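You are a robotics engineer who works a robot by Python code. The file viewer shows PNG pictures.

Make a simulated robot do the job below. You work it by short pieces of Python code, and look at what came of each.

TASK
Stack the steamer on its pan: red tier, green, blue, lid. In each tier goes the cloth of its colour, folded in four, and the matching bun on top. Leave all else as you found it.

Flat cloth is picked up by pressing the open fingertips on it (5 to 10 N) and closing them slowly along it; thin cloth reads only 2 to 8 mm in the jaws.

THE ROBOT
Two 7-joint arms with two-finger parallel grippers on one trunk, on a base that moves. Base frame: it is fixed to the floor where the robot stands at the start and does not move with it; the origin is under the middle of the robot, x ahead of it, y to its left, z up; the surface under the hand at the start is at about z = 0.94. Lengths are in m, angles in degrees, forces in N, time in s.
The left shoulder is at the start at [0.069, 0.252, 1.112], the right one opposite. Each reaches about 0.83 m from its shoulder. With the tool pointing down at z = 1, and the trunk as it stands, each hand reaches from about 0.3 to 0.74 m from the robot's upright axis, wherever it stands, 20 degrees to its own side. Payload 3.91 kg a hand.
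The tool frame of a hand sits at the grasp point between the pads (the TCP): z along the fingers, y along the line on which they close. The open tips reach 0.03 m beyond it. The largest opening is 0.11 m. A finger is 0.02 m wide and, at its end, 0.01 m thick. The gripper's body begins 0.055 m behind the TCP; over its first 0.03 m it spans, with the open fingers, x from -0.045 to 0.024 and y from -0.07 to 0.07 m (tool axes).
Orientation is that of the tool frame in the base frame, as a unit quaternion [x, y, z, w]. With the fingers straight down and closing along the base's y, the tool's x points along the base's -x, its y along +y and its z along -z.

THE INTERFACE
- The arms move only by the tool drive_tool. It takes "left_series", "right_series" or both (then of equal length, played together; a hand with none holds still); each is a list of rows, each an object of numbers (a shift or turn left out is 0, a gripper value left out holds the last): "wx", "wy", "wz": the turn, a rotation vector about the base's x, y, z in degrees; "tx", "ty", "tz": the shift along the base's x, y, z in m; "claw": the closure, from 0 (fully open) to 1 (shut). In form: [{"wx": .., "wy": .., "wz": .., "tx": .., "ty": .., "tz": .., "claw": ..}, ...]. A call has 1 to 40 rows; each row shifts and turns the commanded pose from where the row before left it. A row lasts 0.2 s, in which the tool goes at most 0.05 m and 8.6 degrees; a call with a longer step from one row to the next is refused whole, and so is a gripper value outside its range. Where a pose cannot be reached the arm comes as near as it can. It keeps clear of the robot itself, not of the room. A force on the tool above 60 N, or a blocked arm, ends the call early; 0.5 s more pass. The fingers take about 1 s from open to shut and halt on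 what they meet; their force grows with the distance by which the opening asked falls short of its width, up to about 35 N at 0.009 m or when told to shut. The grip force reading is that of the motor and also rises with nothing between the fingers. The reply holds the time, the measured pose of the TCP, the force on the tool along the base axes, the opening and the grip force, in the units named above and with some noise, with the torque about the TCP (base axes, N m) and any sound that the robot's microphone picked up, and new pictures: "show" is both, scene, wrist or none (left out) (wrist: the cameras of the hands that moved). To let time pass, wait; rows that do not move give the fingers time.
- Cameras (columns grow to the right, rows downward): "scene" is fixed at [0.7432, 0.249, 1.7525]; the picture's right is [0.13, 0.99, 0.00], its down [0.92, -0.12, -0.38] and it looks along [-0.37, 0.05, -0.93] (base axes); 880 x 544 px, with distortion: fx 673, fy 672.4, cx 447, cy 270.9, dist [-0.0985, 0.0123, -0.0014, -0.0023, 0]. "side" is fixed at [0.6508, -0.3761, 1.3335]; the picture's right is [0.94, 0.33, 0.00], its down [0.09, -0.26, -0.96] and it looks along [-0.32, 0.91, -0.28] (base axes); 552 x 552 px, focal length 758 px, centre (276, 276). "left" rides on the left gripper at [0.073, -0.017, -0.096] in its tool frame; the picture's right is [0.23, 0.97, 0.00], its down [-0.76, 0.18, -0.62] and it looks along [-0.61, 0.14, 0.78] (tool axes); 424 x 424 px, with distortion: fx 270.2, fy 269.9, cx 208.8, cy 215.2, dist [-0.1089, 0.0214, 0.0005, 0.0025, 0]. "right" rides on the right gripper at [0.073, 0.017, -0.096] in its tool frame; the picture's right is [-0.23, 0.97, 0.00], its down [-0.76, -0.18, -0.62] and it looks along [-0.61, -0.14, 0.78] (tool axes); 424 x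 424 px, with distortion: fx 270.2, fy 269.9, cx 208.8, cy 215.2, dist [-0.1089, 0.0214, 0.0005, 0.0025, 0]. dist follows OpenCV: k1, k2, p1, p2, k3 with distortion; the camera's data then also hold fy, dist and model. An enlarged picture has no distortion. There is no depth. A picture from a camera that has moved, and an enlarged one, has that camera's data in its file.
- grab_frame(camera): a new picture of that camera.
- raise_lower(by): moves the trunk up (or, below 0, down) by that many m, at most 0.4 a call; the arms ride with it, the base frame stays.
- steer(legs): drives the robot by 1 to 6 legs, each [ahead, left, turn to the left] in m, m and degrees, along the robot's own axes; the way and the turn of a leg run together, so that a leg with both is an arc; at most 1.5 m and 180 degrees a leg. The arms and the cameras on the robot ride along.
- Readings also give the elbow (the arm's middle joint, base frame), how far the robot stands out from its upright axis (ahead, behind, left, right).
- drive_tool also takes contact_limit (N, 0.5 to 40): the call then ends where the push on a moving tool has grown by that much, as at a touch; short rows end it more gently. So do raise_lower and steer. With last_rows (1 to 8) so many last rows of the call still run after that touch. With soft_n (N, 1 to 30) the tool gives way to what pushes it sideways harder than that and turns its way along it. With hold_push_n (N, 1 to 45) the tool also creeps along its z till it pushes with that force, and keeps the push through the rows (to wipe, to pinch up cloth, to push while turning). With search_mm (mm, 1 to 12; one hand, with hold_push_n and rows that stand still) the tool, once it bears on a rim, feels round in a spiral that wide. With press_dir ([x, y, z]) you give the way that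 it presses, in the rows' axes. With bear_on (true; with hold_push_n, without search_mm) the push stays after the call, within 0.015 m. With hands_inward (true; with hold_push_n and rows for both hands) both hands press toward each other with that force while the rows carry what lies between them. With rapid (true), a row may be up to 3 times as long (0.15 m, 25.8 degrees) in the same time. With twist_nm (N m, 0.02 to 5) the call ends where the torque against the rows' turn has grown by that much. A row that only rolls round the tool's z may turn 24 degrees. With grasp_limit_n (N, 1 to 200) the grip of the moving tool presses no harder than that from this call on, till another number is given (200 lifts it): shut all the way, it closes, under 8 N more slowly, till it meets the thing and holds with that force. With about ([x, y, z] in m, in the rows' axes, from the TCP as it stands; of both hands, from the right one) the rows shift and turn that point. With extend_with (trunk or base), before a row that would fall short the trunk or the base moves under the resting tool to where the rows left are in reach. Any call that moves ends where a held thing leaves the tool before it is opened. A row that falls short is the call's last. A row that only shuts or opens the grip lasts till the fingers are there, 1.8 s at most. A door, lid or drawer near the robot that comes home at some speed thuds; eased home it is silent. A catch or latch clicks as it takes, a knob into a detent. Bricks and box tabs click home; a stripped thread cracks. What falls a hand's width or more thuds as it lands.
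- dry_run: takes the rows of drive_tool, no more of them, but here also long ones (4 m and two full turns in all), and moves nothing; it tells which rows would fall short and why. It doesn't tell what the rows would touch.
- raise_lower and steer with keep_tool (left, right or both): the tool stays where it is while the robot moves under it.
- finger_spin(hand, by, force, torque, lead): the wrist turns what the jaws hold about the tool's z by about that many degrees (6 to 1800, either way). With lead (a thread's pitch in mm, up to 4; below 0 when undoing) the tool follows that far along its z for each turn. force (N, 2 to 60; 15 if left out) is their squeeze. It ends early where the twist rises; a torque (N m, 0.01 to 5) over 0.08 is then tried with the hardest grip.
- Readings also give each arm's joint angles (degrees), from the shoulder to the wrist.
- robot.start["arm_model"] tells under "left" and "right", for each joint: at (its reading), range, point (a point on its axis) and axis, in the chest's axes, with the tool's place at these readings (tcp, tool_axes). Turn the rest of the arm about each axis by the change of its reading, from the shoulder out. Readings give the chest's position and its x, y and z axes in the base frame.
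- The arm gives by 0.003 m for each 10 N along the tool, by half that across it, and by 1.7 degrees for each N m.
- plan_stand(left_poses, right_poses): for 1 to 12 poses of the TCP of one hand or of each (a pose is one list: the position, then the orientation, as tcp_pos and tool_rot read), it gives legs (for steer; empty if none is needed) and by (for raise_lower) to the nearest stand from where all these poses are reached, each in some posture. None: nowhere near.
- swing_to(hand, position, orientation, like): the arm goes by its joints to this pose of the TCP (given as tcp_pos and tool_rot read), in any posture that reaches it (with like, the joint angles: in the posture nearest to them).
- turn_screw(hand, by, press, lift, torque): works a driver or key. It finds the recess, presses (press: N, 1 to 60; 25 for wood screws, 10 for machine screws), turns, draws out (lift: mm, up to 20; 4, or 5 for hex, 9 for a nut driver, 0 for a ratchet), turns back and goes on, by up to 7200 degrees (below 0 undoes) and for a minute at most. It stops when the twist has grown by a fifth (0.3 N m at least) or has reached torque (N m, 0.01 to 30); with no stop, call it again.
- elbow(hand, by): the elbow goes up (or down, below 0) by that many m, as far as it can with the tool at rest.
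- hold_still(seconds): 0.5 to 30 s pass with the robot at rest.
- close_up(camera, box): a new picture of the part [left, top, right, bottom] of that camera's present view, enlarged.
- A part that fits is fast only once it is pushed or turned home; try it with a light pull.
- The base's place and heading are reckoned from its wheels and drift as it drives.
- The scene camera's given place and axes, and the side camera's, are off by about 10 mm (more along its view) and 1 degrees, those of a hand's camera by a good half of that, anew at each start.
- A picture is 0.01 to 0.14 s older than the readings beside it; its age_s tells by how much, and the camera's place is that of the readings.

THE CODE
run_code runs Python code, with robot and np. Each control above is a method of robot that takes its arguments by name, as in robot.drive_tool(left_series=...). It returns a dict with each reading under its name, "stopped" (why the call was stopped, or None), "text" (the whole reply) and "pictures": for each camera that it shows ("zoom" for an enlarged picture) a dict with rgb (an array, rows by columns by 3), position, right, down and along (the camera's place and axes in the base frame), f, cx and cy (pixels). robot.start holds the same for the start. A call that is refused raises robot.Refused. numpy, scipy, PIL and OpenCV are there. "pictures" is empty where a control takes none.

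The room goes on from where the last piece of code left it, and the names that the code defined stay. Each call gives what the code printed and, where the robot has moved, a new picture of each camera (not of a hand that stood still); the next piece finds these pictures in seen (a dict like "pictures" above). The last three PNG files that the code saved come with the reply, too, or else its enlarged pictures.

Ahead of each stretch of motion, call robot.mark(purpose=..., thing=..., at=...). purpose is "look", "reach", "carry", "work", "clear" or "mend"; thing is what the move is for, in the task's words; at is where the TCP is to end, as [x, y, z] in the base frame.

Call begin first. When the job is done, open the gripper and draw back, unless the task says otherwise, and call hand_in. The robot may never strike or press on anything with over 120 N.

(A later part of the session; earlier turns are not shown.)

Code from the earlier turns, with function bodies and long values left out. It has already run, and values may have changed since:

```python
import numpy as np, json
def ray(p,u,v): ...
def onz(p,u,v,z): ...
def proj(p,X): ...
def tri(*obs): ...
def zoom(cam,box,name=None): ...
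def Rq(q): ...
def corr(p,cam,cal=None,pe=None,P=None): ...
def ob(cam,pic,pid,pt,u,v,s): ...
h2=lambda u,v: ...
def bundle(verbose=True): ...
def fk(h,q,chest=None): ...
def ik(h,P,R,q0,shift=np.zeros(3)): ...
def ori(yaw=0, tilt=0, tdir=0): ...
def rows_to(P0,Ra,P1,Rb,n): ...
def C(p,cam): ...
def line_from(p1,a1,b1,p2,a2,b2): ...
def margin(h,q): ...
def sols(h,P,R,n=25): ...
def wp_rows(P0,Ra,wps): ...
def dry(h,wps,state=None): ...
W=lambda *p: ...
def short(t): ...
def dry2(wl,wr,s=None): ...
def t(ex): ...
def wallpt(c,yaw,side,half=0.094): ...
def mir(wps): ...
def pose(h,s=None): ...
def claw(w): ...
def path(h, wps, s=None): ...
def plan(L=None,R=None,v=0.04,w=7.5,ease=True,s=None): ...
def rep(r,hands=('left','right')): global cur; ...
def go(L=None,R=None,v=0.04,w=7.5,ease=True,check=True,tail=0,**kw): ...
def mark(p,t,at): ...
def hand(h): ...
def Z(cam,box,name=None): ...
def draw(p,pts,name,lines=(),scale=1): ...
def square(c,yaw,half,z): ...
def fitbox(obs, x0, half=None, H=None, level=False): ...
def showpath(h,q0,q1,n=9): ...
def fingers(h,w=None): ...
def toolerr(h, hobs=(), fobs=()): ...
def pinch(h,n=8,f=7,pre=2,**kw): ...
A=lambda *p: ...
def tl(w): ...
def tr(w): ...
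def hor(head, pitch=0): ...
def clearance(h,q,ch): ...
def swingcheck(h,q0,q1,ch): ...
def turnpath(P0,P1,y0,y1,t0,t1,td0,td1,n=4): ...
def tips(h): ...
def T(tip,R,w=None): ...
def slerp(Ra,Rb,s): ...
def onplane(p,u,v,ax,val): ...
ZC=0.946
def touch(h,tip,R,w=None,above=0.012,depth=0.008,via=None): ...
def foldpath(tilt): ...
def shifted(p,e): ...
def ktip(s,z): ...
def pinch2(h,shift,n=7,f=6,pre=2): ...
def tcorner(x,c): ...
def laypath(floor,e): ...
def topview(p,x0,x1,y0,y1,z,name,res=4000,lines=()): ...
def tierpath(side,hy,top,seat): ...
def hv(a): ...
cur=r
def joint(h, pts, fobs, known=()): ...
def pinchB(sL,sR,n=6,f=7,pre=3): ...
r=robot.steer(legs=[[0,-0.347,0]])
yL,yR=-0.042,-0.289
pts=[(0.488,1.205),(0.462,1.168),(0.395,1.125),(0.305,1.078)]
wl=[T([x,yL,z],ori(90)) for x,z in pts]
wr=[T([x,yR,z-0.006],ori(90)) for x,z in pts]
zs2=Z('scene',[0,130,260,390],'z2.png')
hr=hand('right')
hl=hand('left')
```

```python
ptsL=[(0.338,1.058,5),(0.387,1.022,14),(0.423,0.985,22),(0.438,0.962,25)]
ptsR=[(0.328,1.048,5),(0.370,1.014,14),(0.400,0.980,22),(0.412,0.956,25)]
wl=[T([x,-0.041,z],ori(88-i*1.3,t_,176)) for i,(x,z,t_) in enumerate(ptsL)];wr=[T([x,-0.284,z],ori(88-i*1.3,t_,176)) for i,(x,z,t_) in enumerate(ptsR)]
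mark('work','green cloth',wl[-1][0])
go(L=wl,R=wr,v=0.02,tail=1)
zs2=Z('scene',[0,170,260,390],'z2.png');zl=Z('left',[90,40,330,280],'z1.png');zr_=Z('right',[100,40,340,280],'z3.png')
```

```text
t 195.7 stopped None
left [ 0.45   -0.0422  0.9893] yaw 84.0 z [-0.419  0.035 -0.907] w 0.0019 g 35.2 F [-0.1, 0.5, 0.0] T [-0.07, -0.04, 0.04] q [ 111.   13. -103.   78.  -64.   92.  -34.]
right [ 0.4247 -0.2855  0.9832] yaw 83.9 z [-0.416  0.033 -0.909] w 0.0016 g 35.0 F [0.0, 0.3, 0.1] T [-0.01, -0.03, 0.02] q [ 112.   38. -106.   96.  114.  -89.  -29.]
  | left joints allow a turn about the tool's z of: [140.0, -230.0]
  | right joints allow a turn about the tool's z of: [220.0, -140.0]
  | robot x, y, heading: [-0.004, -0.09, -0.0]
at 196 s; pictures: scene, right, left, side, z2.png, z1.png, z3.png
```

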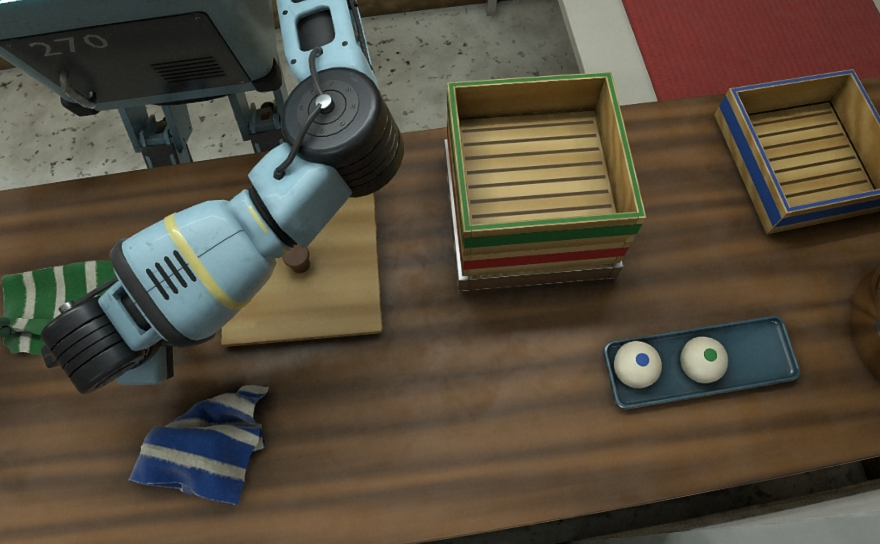

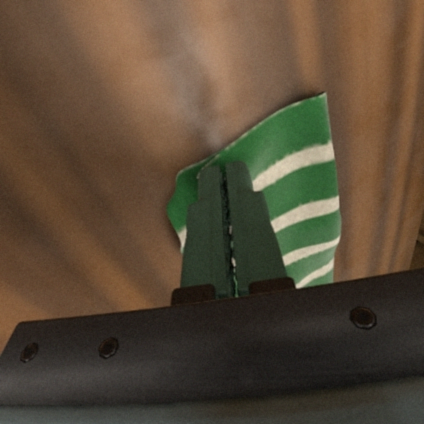

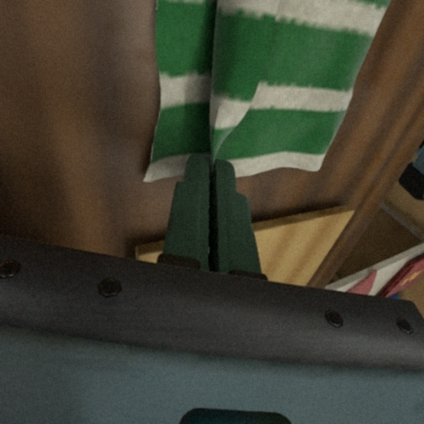

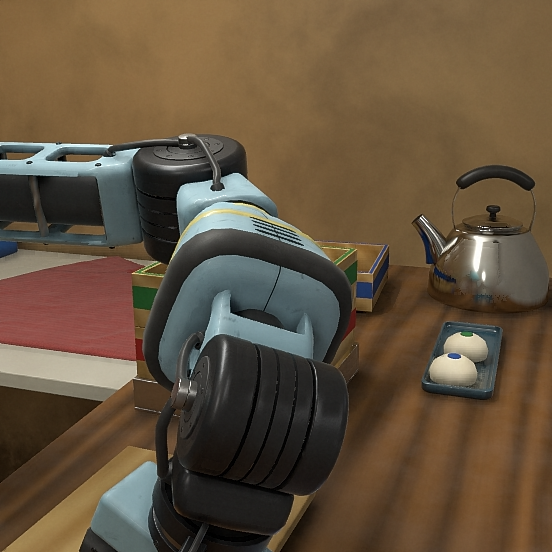

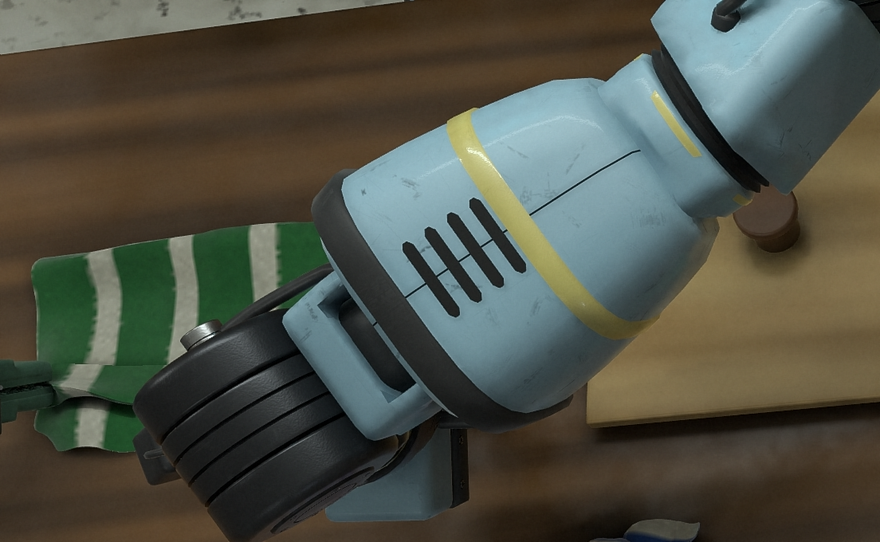

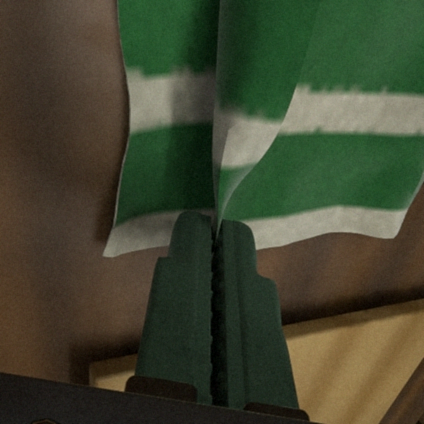

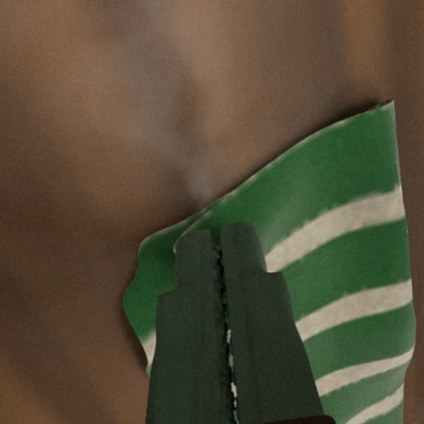

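```python
print('L',onz(zl,104,256,0.95),onz(zl,395,238,0.955),'R',onz(zr_,141,243,0.944),onz(zr_,122,297,0.944),onz(zr_,393,100,0.949))
tL,tR=tips('left'),tips('right');print(tL,tR)
Rf=ori(84,25,176);f_=hv(-5)
r=robot.drive_tool(left_series=[dict(claw=claw(0.012)),dict(tz=0.001,claw=claw(0.022))],right_series=[dict(claw=claw(0.012)),dict(tz=0.001,claw=claw(0.022))]);cur=r
mark('clear','green cloth',[0.43,0.2,1.1])
wl=[T(tL+0.02*f_+[0,0,0.002],ori(84,22,176)),T(tL+0.045*f_+[0,0,0.005],ori(84,15,176)),T([0.485,-0.03,1.0],ori(75,5,176)),T([0.46,0.08,1.06],ori(40)),T([0.42,0.17,1.08],ori(0))]
wr=[T(tR+0.02*f_+[0,0,0.002],ori(84,22,176)),T(tR+0.045*f_+[0,0,0.005],ori(84,15,176)),T([0.455,-0.285,0.995],ori(72,5,176)),T([0.42,-0.283,1.01],ori(35),0.03),T([0.388,-0.28,1.0],ori(-3),0.03)]
go(L=wl,R=wr,v=0.025,w=8)
zs2=Z('scene',[0,210,240,390],'z2.png');zr_=Z('right',[80,20,380,320],'z3.png')
```

```text
L [ 0.4679 -0.0333  0.95  ] [ 0.343  -0.0278  0.955 ] R [ 0.431  -0.2948  0.944 ] [ 0.4441 -0.2812  0.944 ] [ 0.3379 -0.2991  0.949 ]
[ 0.4374 -0.0411  0.9621] [ 0.4122 -0.2845  0.9559]
t 200.1 stopped None
left [0.4206 0.1706 1.1096] yaw 0.0 z [ 0.004  0.002 -1.   ] w 0.0219 g 0.0 F [0.0, -0.1, 0.0] T [0.01, 0.0, 0.0] q [ 127.   56.  -97.  116.  -77.   93. -120.]
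right [ 0.3876 -0.28    1.0292] yaw -2.9 z [ 0.  0. -1.] w 0.0297 g 0.1 F [-0.5, 0.3, -0.1] T [-0.01, -0.07, -0.01] q [ 128.   46. -111.  124.   98.  -77.   78.]
  | left joints allow a turn about the tool's z of: [50.0, -300.0]
  | right joints allow a turn about the tool's z of: [90.0, -250.0]
  | robot x, y, heading: [-0.004, -0.09, -0.0]
at 200 s; pictures: scene, right, left, side, z2.png, z3.png
```

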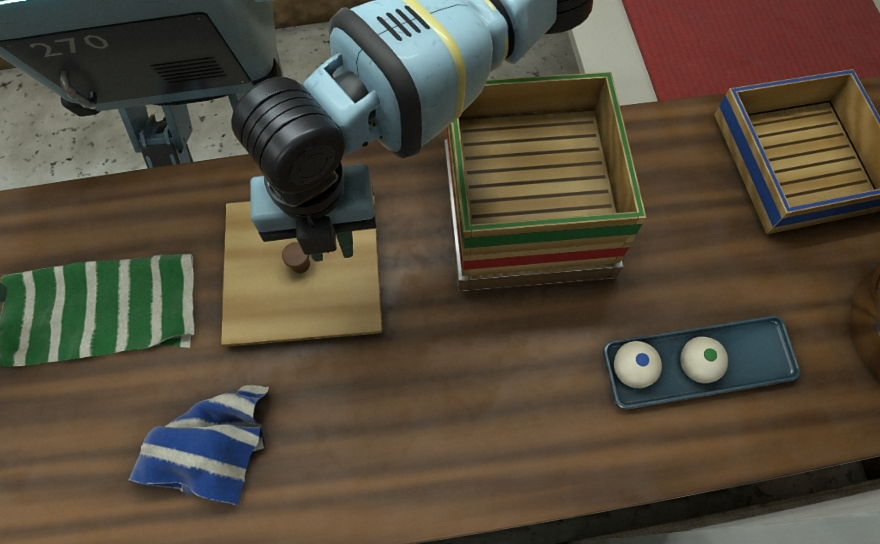

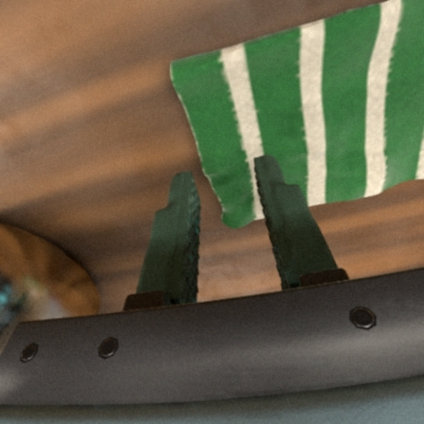

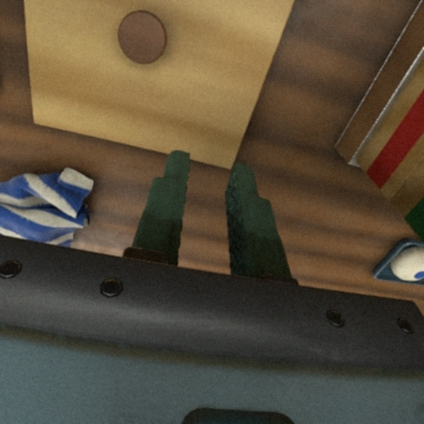

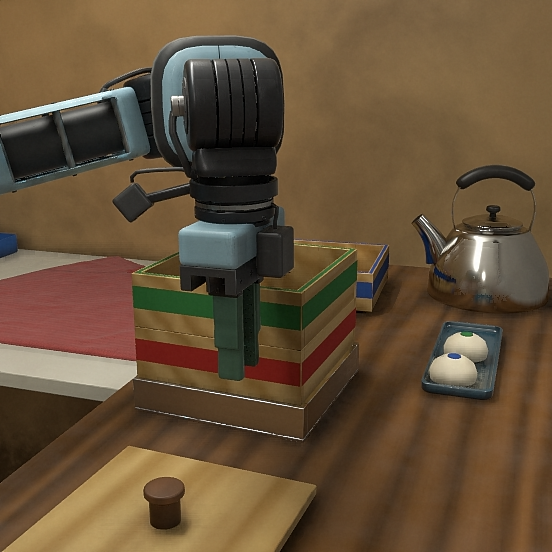

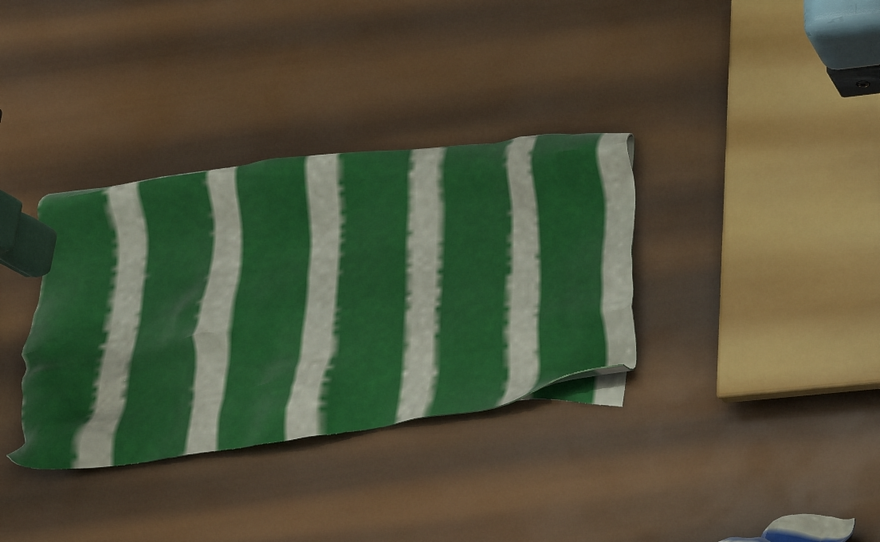

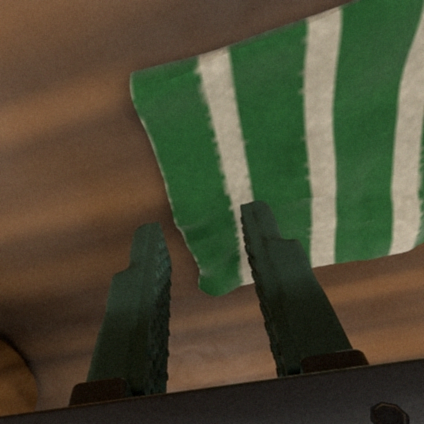

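```python
for uv in ((131,75),(137,115),(160,170),(175,222),(199,268),(203,290)): print(onz(zr_,*uv,0.946))
for uv in ((40,200),(42,285),(22,355),(22,430),(8,457),(633,135),(636,368),(623,406)): print('s',onz(zs2,*uv,0.949))
za=Z('scene',[150,320,215,365],'z1.png')
```

```text
[ 0.3345 -0.296   0.946 ]
[ 0.3501 -0.2992  0.946 ]
[ 0.3774 -0.2971  0.946 ]
[ 0.4077 -0.2983  0.946 ]
[ 0.4421 -0.2933  0.946 ]
[ 0.4599 -0.2952  0.946 ]
s [ 0.3381 -0.2951  0.949 ]
s [ 0.3792 -0.2891  0.949 ]
s [ 0.4107 -0.2935  0.949 ]
s [ 0.4447 -0.289   0.949 ]
s [ 0.4559 -0.2933  0.949 ]
s [ 0.3418 -0.0351  0.949 ]
s [ 0.4522 -0.0326  0.949 ]
s [ 0.4684 -0.0378  0.949 ]
at 200 s; pictures: z1.png
```

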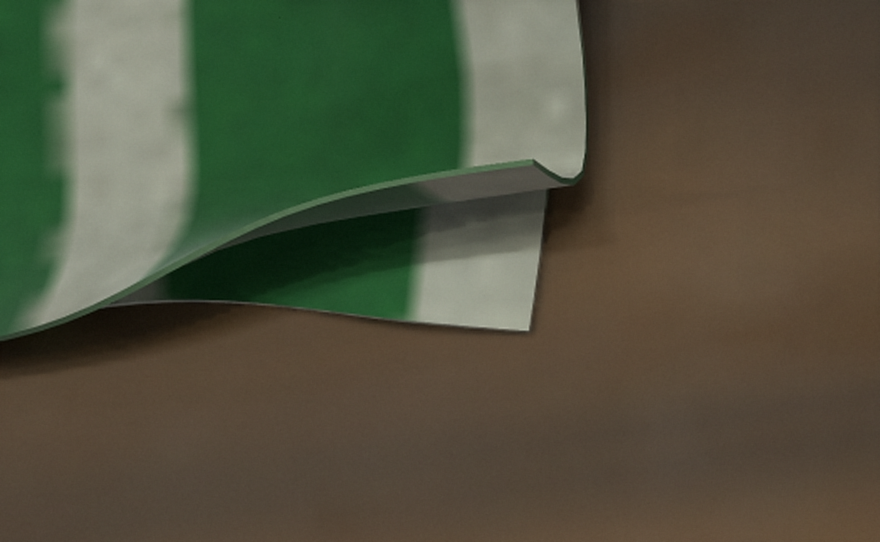

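```python
tp=np.array([0.393,-0.2855,0.945])
mark('reach','green cloth',tp+[0,0,0.03])
go(R=[T(tp+[0,0,0.015],ori(0),0.035),T(tp,ori(0))],v=0.016)
zr0=Z('right',[110,60,330,280],'z1.png')
mark('work','green cloth',[0.393,-0.24,1.03])
pinch2('right',[0,0.016,0],n=7,f=7,pre=3)
z0=tips('right')
go(R=[T(z0+[0,0.003,0.02],ori(0)),T(z0+[0,0.026,0.06],ori(0))],v=0.015,tail=1)
zs2=Z('scene',[0,210,240,390],'z2.png');zr_=Z('right',[80,20,380,320],'z3.png')
```

```text
t 201.5 stopped None
right [ 0.3928 -0.2855  0.9752] yaw -0.2 z [-0.002  0.    -1.   ] w 0.0348 g 0.2 F [-0.5, 0.1, 0.0] T [0.01, -0.08, 0.0] q [ 123.   45. -116.  122.   91.  -72.   75.]
  | right joints allow a turn about the tool's z of: [90.0, -240.0]
  | robot x, y, heading: [-0.004, -0.09, -0.0]
t 203.8 stopped None
right [ 0.3927 -0.2699  0.9701] yaw -0.1 z [ 0.002 -0.002 -1.   ] w 0.0019 g 35.4 F [-0.4, -2.0, 8.0] T [-0.04, -0.06, 0.0] q [ 121.   42. -115.  122.   90.  -72.   78.]
  | right joints allow a turn about the tool's z of: [90.0, -250.0]
  | robot x, y, heading: [-0.004, -0.09, -0.0]
t 205.4 stopped None
right [ 0.3932 -0.2425  1.0277] yaw -0.1 z [-0.006  0.002 -1.   ] w 0.0019 g 35.2 F [-0.7, 0.3, -0.3] T [-0.02, -0.1, 0.0] q [ 126.   39. -109.  121.   98.  -77.   78.]
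  | right joints allow a turn about the tool's z of: [90.0, -250.0]
  | robot x, y, heading: [-0.004, -0.09, -0.0]
at 205 s; pictures: scene, right, side, z1.png, z2.png, z3.png
```

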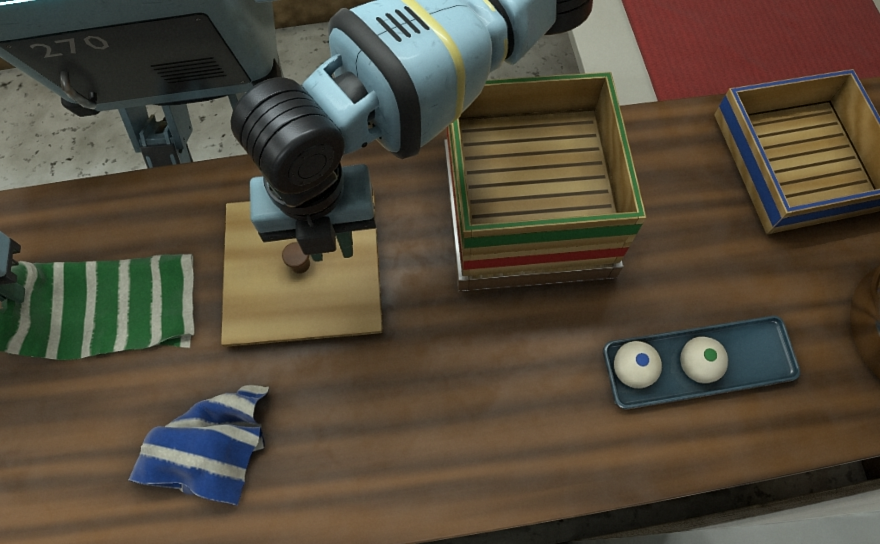

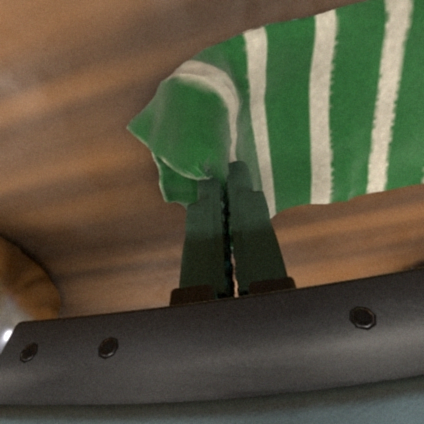

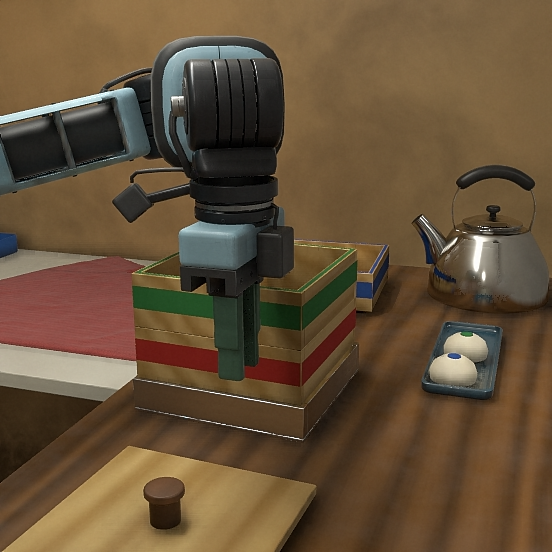

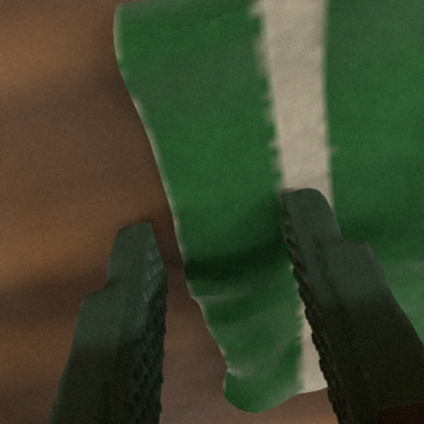

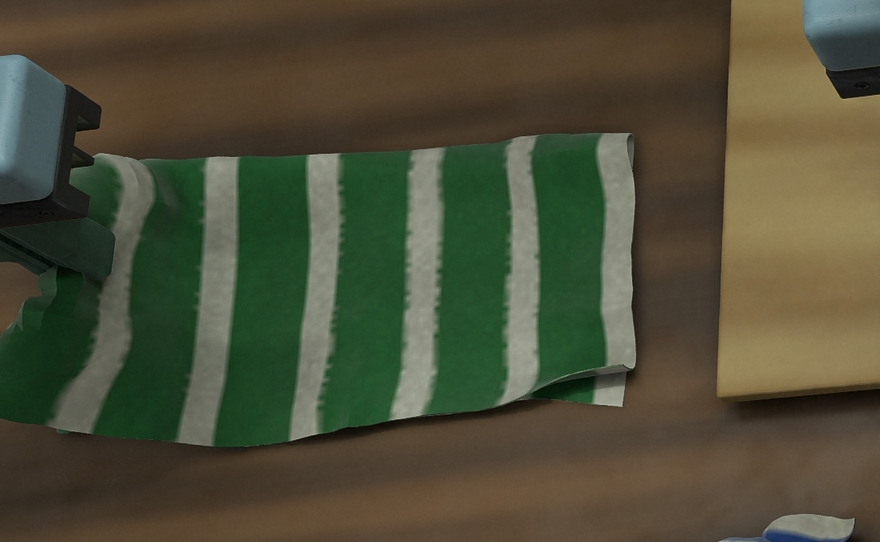

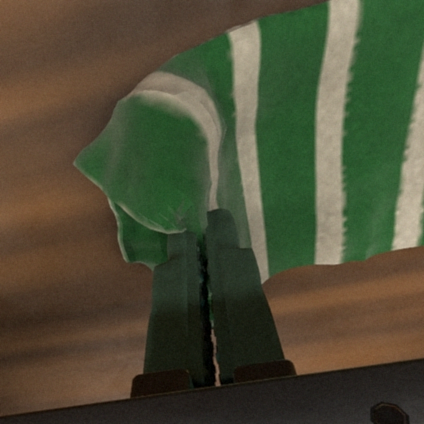

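```python
for uv in ((112,205),(120,240),(125,262)): print(onz(zr_,*uv,0.943))
mark('mend','green cloth',[0.393,-0.272,0.974])
go(R=[T([0.393,-0.258,0.965],ori(0)),T([0.393,-0.265,0.9445],ori(0))],v=0.015)
r=robot.drive_tool(right_series=[dict(ty=-0.002,claw=claw(0.028*(i+1)/3)) for i in range(3)]);rep(r,['right'])
zs2=Z('scene',[0,240,140,380],'z2.png');zr_=Z('right',[110,60,330,280],'z3.png')
```

```text
[ 0.3967 -0.2908  0.943 ]
[ 0.4186 -0.294   0.943 ]
[ 0.4341 -0.2963  0.943 ]
t 206.8 stopped None
right [ 0.3925 -0.2653  0.9745] yaw -0.1 z [ 0.  0. -1.] w 0.0019 g 34.9 F [-0.3, -0.1, 0.1] T [0.03, -0.04, 0.0] q [ 121.   42. -114.  122.   91.  -72.   78.]
  | right joints allow a turn about the tool's z of: [90.0, -250.0]
  | robot x, y, heading: [-0.004, -0.09, -0.0]
t 207.8 stopped None
right [ 0.3932 -0.272   0.9746] yaw -0.1 z [-0.002  0.    -1.   ] w 0.0281 g 0.1 F [-0.7, 0.1, 0.0] T [0.0, -0.1, -0.01] q [ 121.   43. -114.  122.   91.  -72.   77.]
  | right joints allow a turn about the tool's z of: [90.0, -240.0]
  | robot x, y, heading: [-0.004, -0.09, -0.0]
at 208 s; pictures: scene, right, side, z2.png, z3.png
```

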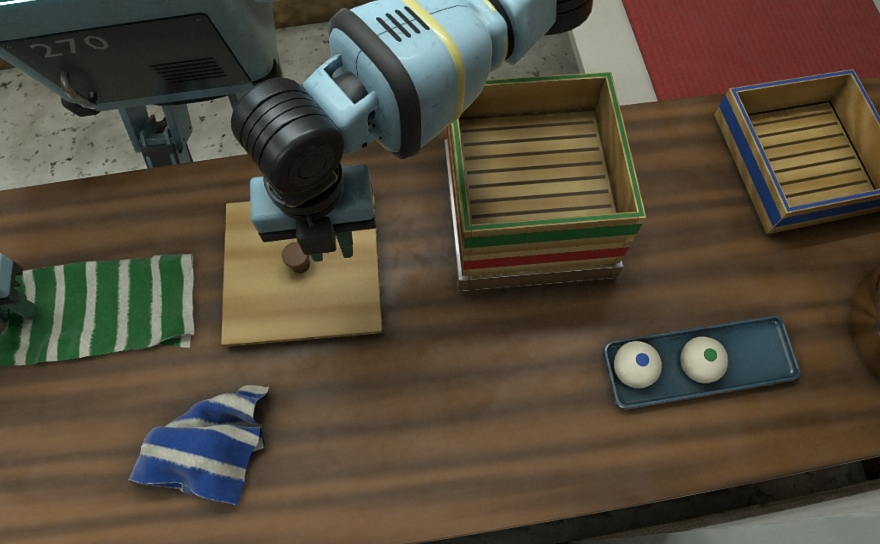

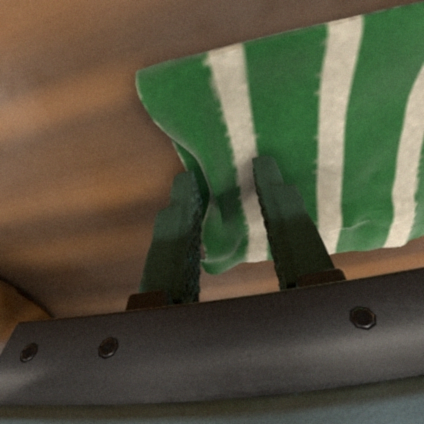

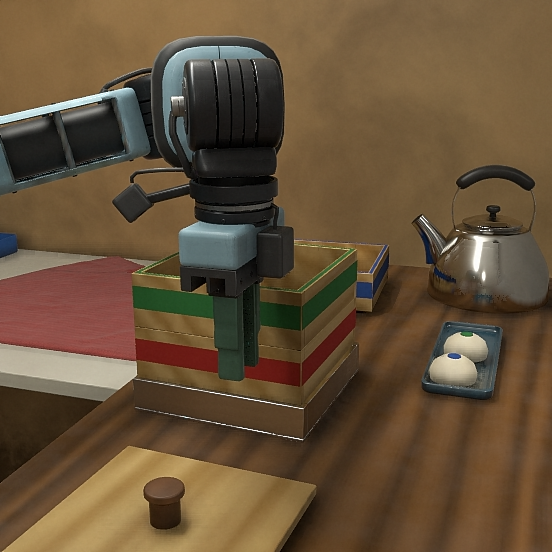

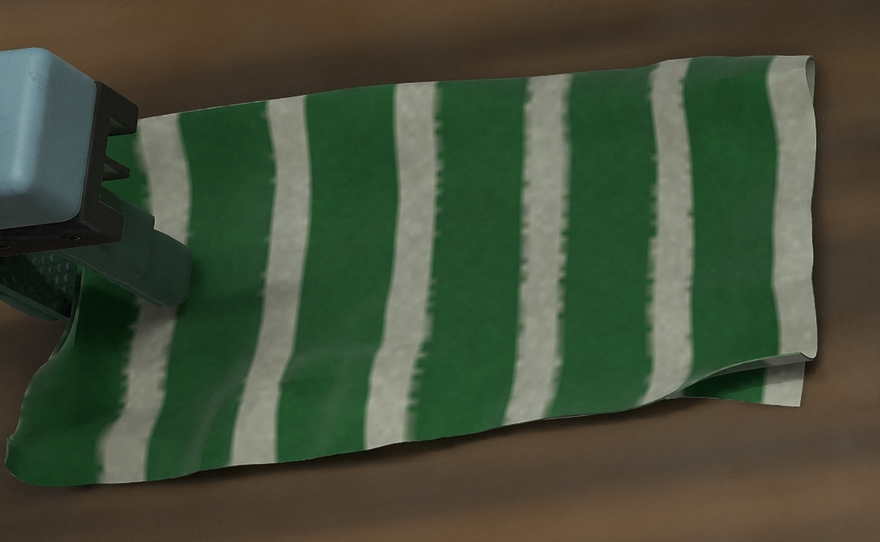

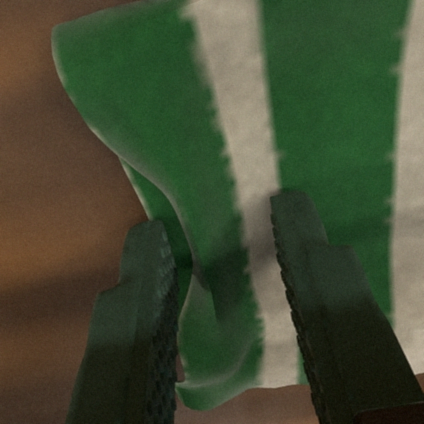

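```python
go(R=[T([0.393,-0.266,0.9440],ori(0))],v=0.003,ease=False)
zr0=Z('right',[110,60,330,280],'z1.png')
pinch2('right',[0,0.008,0],n=7,f=7,pre=3)
z0=tips('right')
mark('work','green cloth',[0.393,-0.235,1.03])
go(R=[T(z0+[0,0.003,0.02],ori(0)),T(z0+[0,0.026,0.06],ori(0))],v=0.015,tail=1)
zs2=Z('scene',[0,210,240,390],'z2.png');zr_=Z('right',[80,20,380,320],'z3.png')
```

```text
t 208.7 stopped None
right [ 0.3929 -0.2659  0.9743] yaw 0.3 z [ 0.  0. -1.] w 0.0281 g 0.1 F [-0.8, 0.1, 0.0] T [-0.01, -0.11, 0.0] q [ 121.   42. -114.  122.   90.  -72.   77.]
  | right joints allow a turn about the tool's z of: [90.0, -250.0]
  | robot x, y, heading: [-0.004, -0.09, -0.0]
t 211.0 stopped None
right [ 0.3929 -0.258   0.9701] yaw 0.5 z [ 0.004  0.002 -1.   ] w 0.0019 g 35.3 F [-0.3, -2.0, 8.0] T [-0.06, -0.04, 0.0] q [ 120.   41. -113.  121.   90.  -72.   78.]
  | right joints allow a turn about the tool's z of: [90.0, -250.0]
  | robot x, y, heading: [-0.004, -0.09, -0.0]
t 212.6 stopped None
right [ 0.3927 -0.2317  1.0278] yaw -0.1 z [-0.004 -0.006 -1.   ] w 0.0019 g 34.9 F [-0.5, 0.2, -0.3] T [0.0, -0.08, 0.0] q [ 125.   37. -107.  120.   98.  -78.   80.]
  | right joints allow a turn about the tool's z of: [90.0, -250.0]
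  | robot x, y, heading: [-0.004, -0.09, -0.0]
at 213 s; pictures: scene, right, side, z1.png, z2.png, z3.png
```

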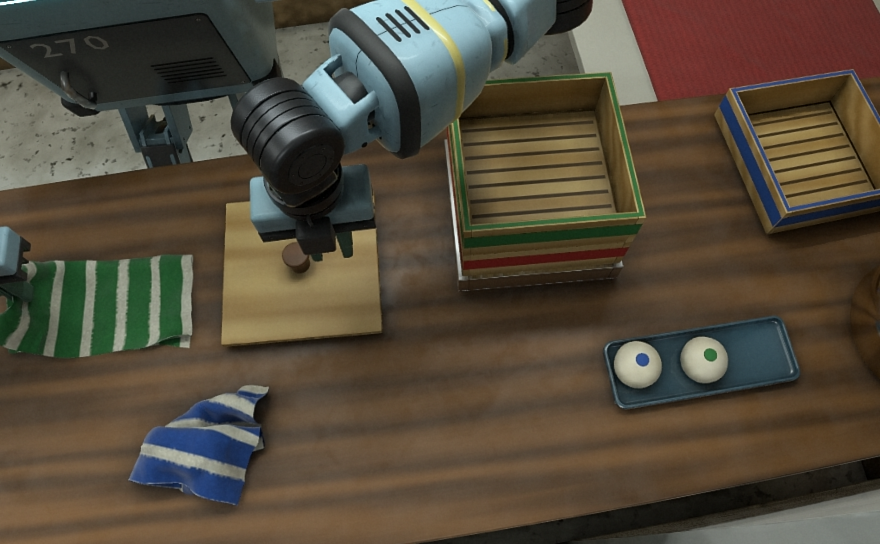

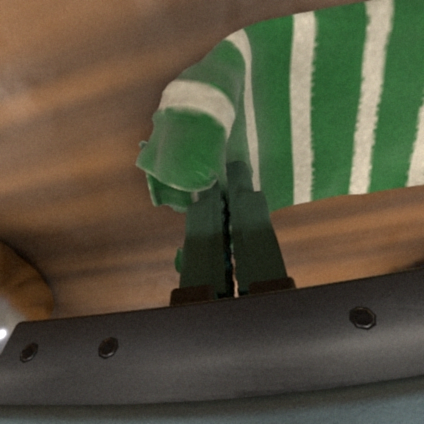

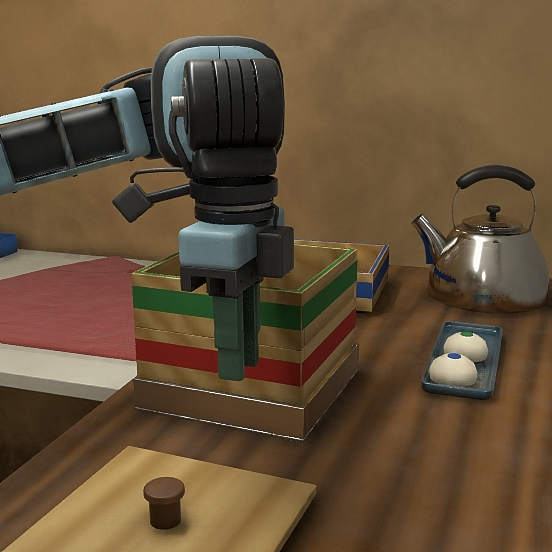

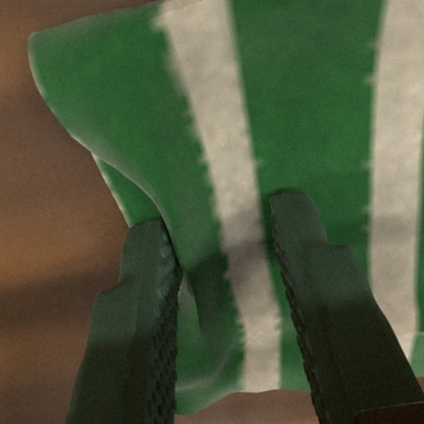

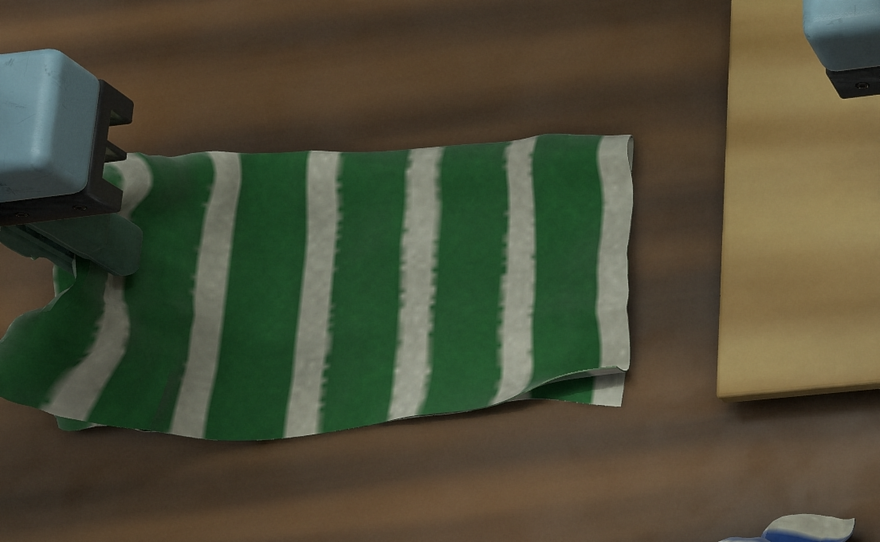

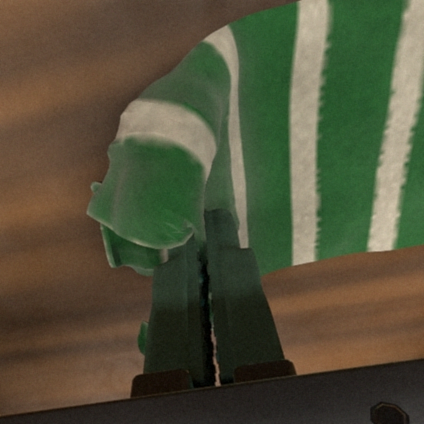

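```python
for uv in ((101,227),(110,265)): print(onz(zr_,*uv,0.943))
mark('mend','green cloth',[0.393,-0.262,0.974])
go(R=[T([0.393,-0.243,0.965],ori(0)),T([0.393,-0.249,0.9440],ori(0))],v=0.015)
r=robot.drive_tool(right_series=[dict(ty=-0.0042,claw=claw(0.036*(i+1)/3)) for i in range(3)]);rep(r,['right'])
zs2=Z('scene',[0,240,140,380],'z2.png');zr_=Z('right',[110,60,330,280],'z3.png')
```

```text
[ 0.4081 -0.291   0.943 ]
[ 0.4343 -0.2953  0.943 ]
t 214.1 stopped None
right [ 0.3931 -0.2485  0.9733] yaw -0.1 z [ 0.002  0.004 -1.   ] w 0.0019 g 34.8 F [-0.4, 0.3, 0.1] T [-0.03, -0.06, 0.0] q [ 120.   40. -112.  121.   90.  -73.   80.]
  | right joints allow a turn about the tool's z of: [90.0, -250.0]
  | robot x, y, heading: [-0.004, -0.09, -0.0]
t 215.3 stopped None
right [ 0.3929 -0.2618  0.9738] yaw -0.1 z [ 0.002  0.006 -1.   ] w 0.0362 g 0.1 F [-0.1, 0.4, 0.1] T [-0.03, -0.01, -0.01] q [ 120.   42. -112.  122.   90.  -73.   78.]
  | right joints allow a turn about the tool's z of: [90.0, -250.0]
  | robot x, y, heading: [-0.004, -0.09, -0.0]
at 215 s; pictures: scene, right, side, z2.png, z3.png
```

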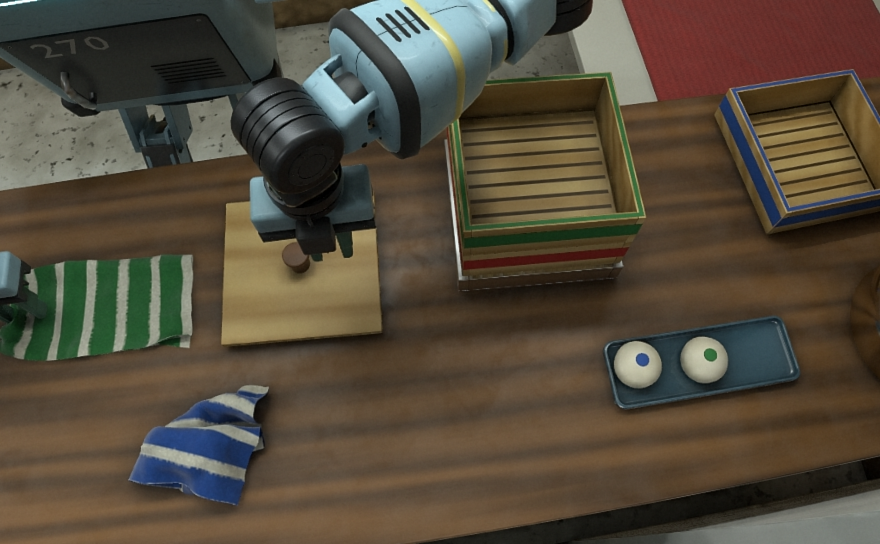

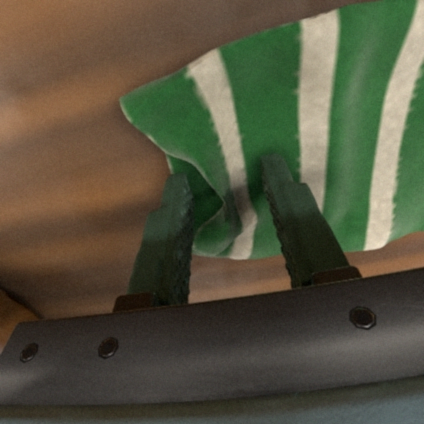

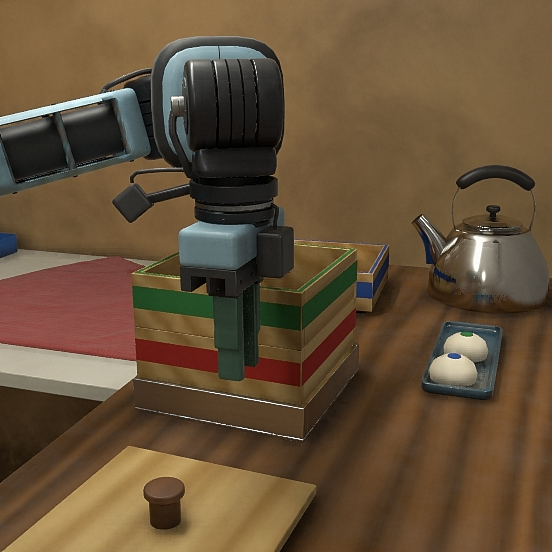

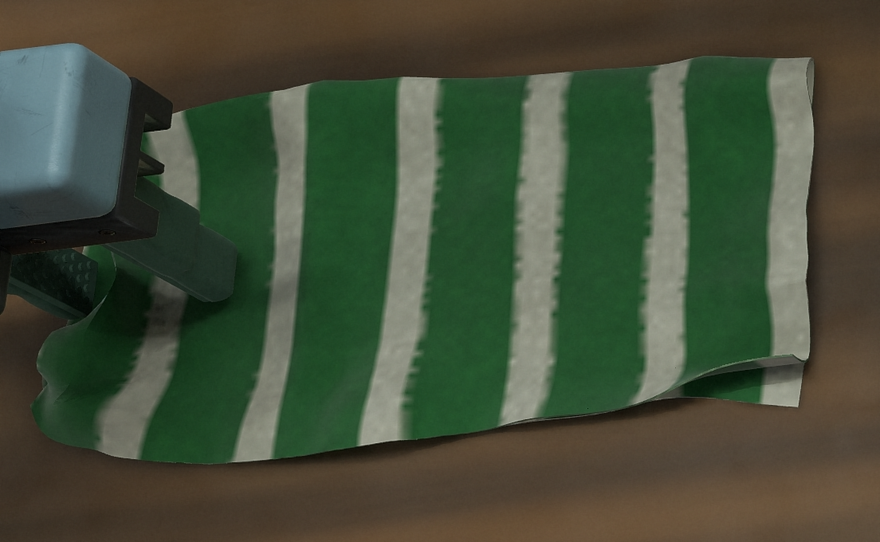

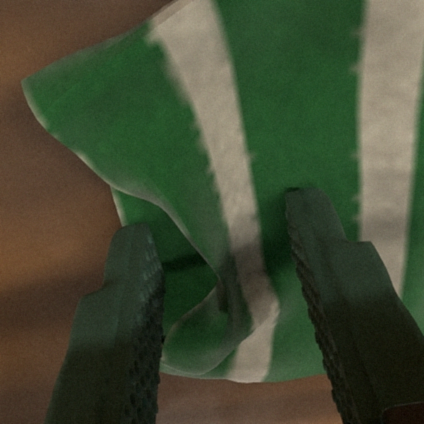

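```python
go(R=[T([0.393,-0.259,0.9425],ori(0)),T([0.393,-0.259,0.936],ori(0))],v=0.004,contact_limit=3,check=False,ease=False)
pinch('right',n=8,f=8)
zs2=Z('scene',[0,240,140,380],'z2.png');zr_=Z('right',[110,60,330,280],'z3.png')
```

```text
t 216.6 stopped stopped in row 3 (right hand): the force on the tool changed by as much as was asked; the commanded pose now lies on the row's line, as far along as the tool got
right [ 0.3936 -0.2585  0.9705] yaw -0.1 z [ 0.002 -0.004 -1.   ] w 0.0362 g 0.0 F [-0.2, 0.1, 0.7] T [0.01, -0.07, 0.0] q [ 120.   41. -112.  121.   90.  -73.   79.]
  | right joints allow a turn about the tool's z of: [90.0, -250.0]
  | robot x, y, heading: [-0.004, -0.09, -0.0]
  | stopped in row 3 (right hand): the force on the tool changed by as much as was asked; the commanded pose now lies on the row's line, as far along as the tool got
t 223.7 stopped None
right [ 0.3937 -0.2587  0.9703] yaw -0.1 z [ 0.006 -0.002 -1.   ] w 0.0076 g 13.4 F [-1.0, -1.3, 8.9] T [-0.05, -0.03, 0.0] q [ 119.   41. -112.  121.   89.  -73.   79.]
  | right joints allow a turn about the tool's z of: [90.0, -250.0]
  | robot x, y, heading: [-0.004, -0.09, -0.0]
at 224 s; pictures: scene, right, side, z2.png, z3.png
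```

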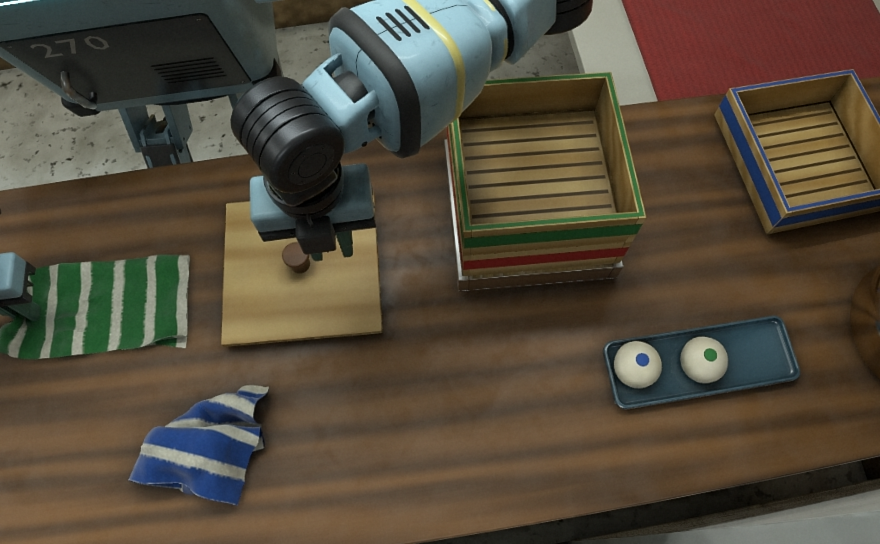

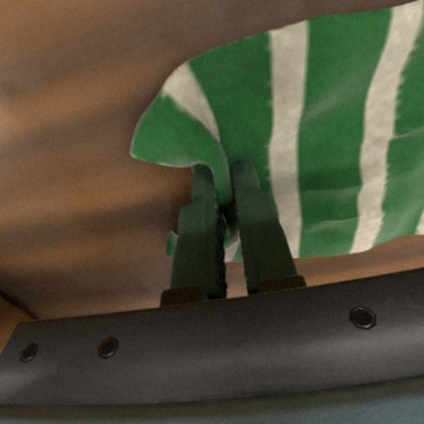

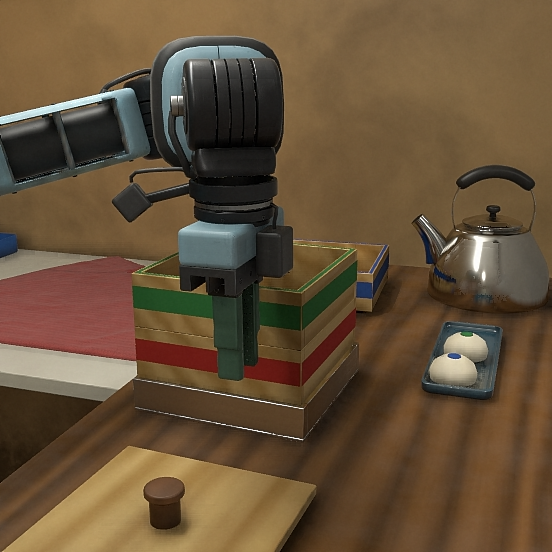

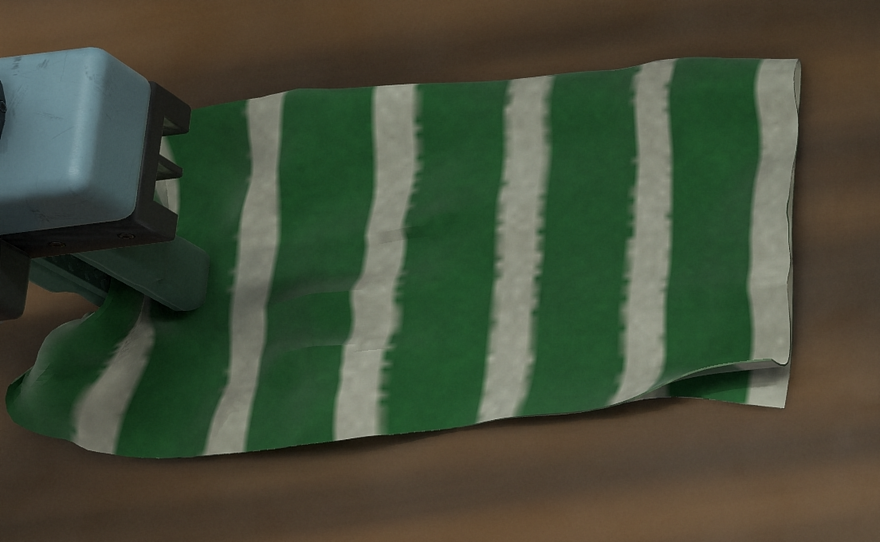

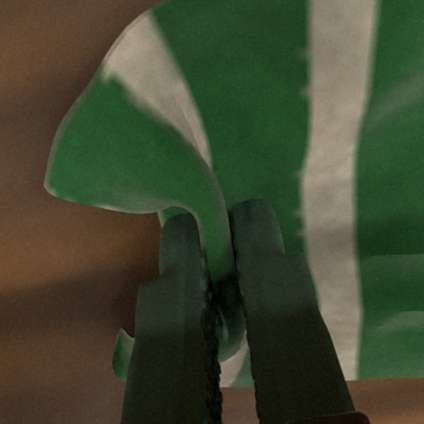

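```python
z0=tips('right')
mark('work','green cloth',[0.393,-0.235,1.03])
r=robot.drive_tool(right_series=[dict(claw=1.0)]);rep(r,['right'])
go(R=[T(z0+[0,0.003,0.02],ori(0)),T(z0+[0,0.026,0.06],ori(0))],v=0.015,tail=1)
zs2=Z('scene',[0,210,240,390],'z2.png');zr_=Z('right',[80,20,380,320],'z3.png')
```

```text
t 224.0 stopped None
right [ 0.3937 -0.2587  0.9703] yaw -0.1 z [ 0.006 -0.002 -1.   ] w 0.0076 g 13.7 F [-1.2, -1.1, 9.0] T [-0.08, -0.02, 0.01] q [ 119.   41. -112.  121.   89.  -73.   79.]
  | right joints allow a turn about the tool's z of: [90.0, -250.0]
  | robot x, y, heading: [-0.004, -0.09, -0.0]
t 225.8 stopped None
right [ 0.3933 -0.2323  1.0274] yaw -0.1 z [-0.006  0.    -1.   ] w 0.0024 g 34.9 F [-0.8, 0.0, -0.5] T [0.02, -0.1, -0.01] q [ 124.   38. -106.  120.   98.  -78.   80.]
  | right joints allow a turn about the tool's z of: [90.0, -250.0]
  | robot x, y, heading: [-0.004, -0.09, -0.0]
at 226 s; pictures: scene, right, side, z2.png, z3.png
```

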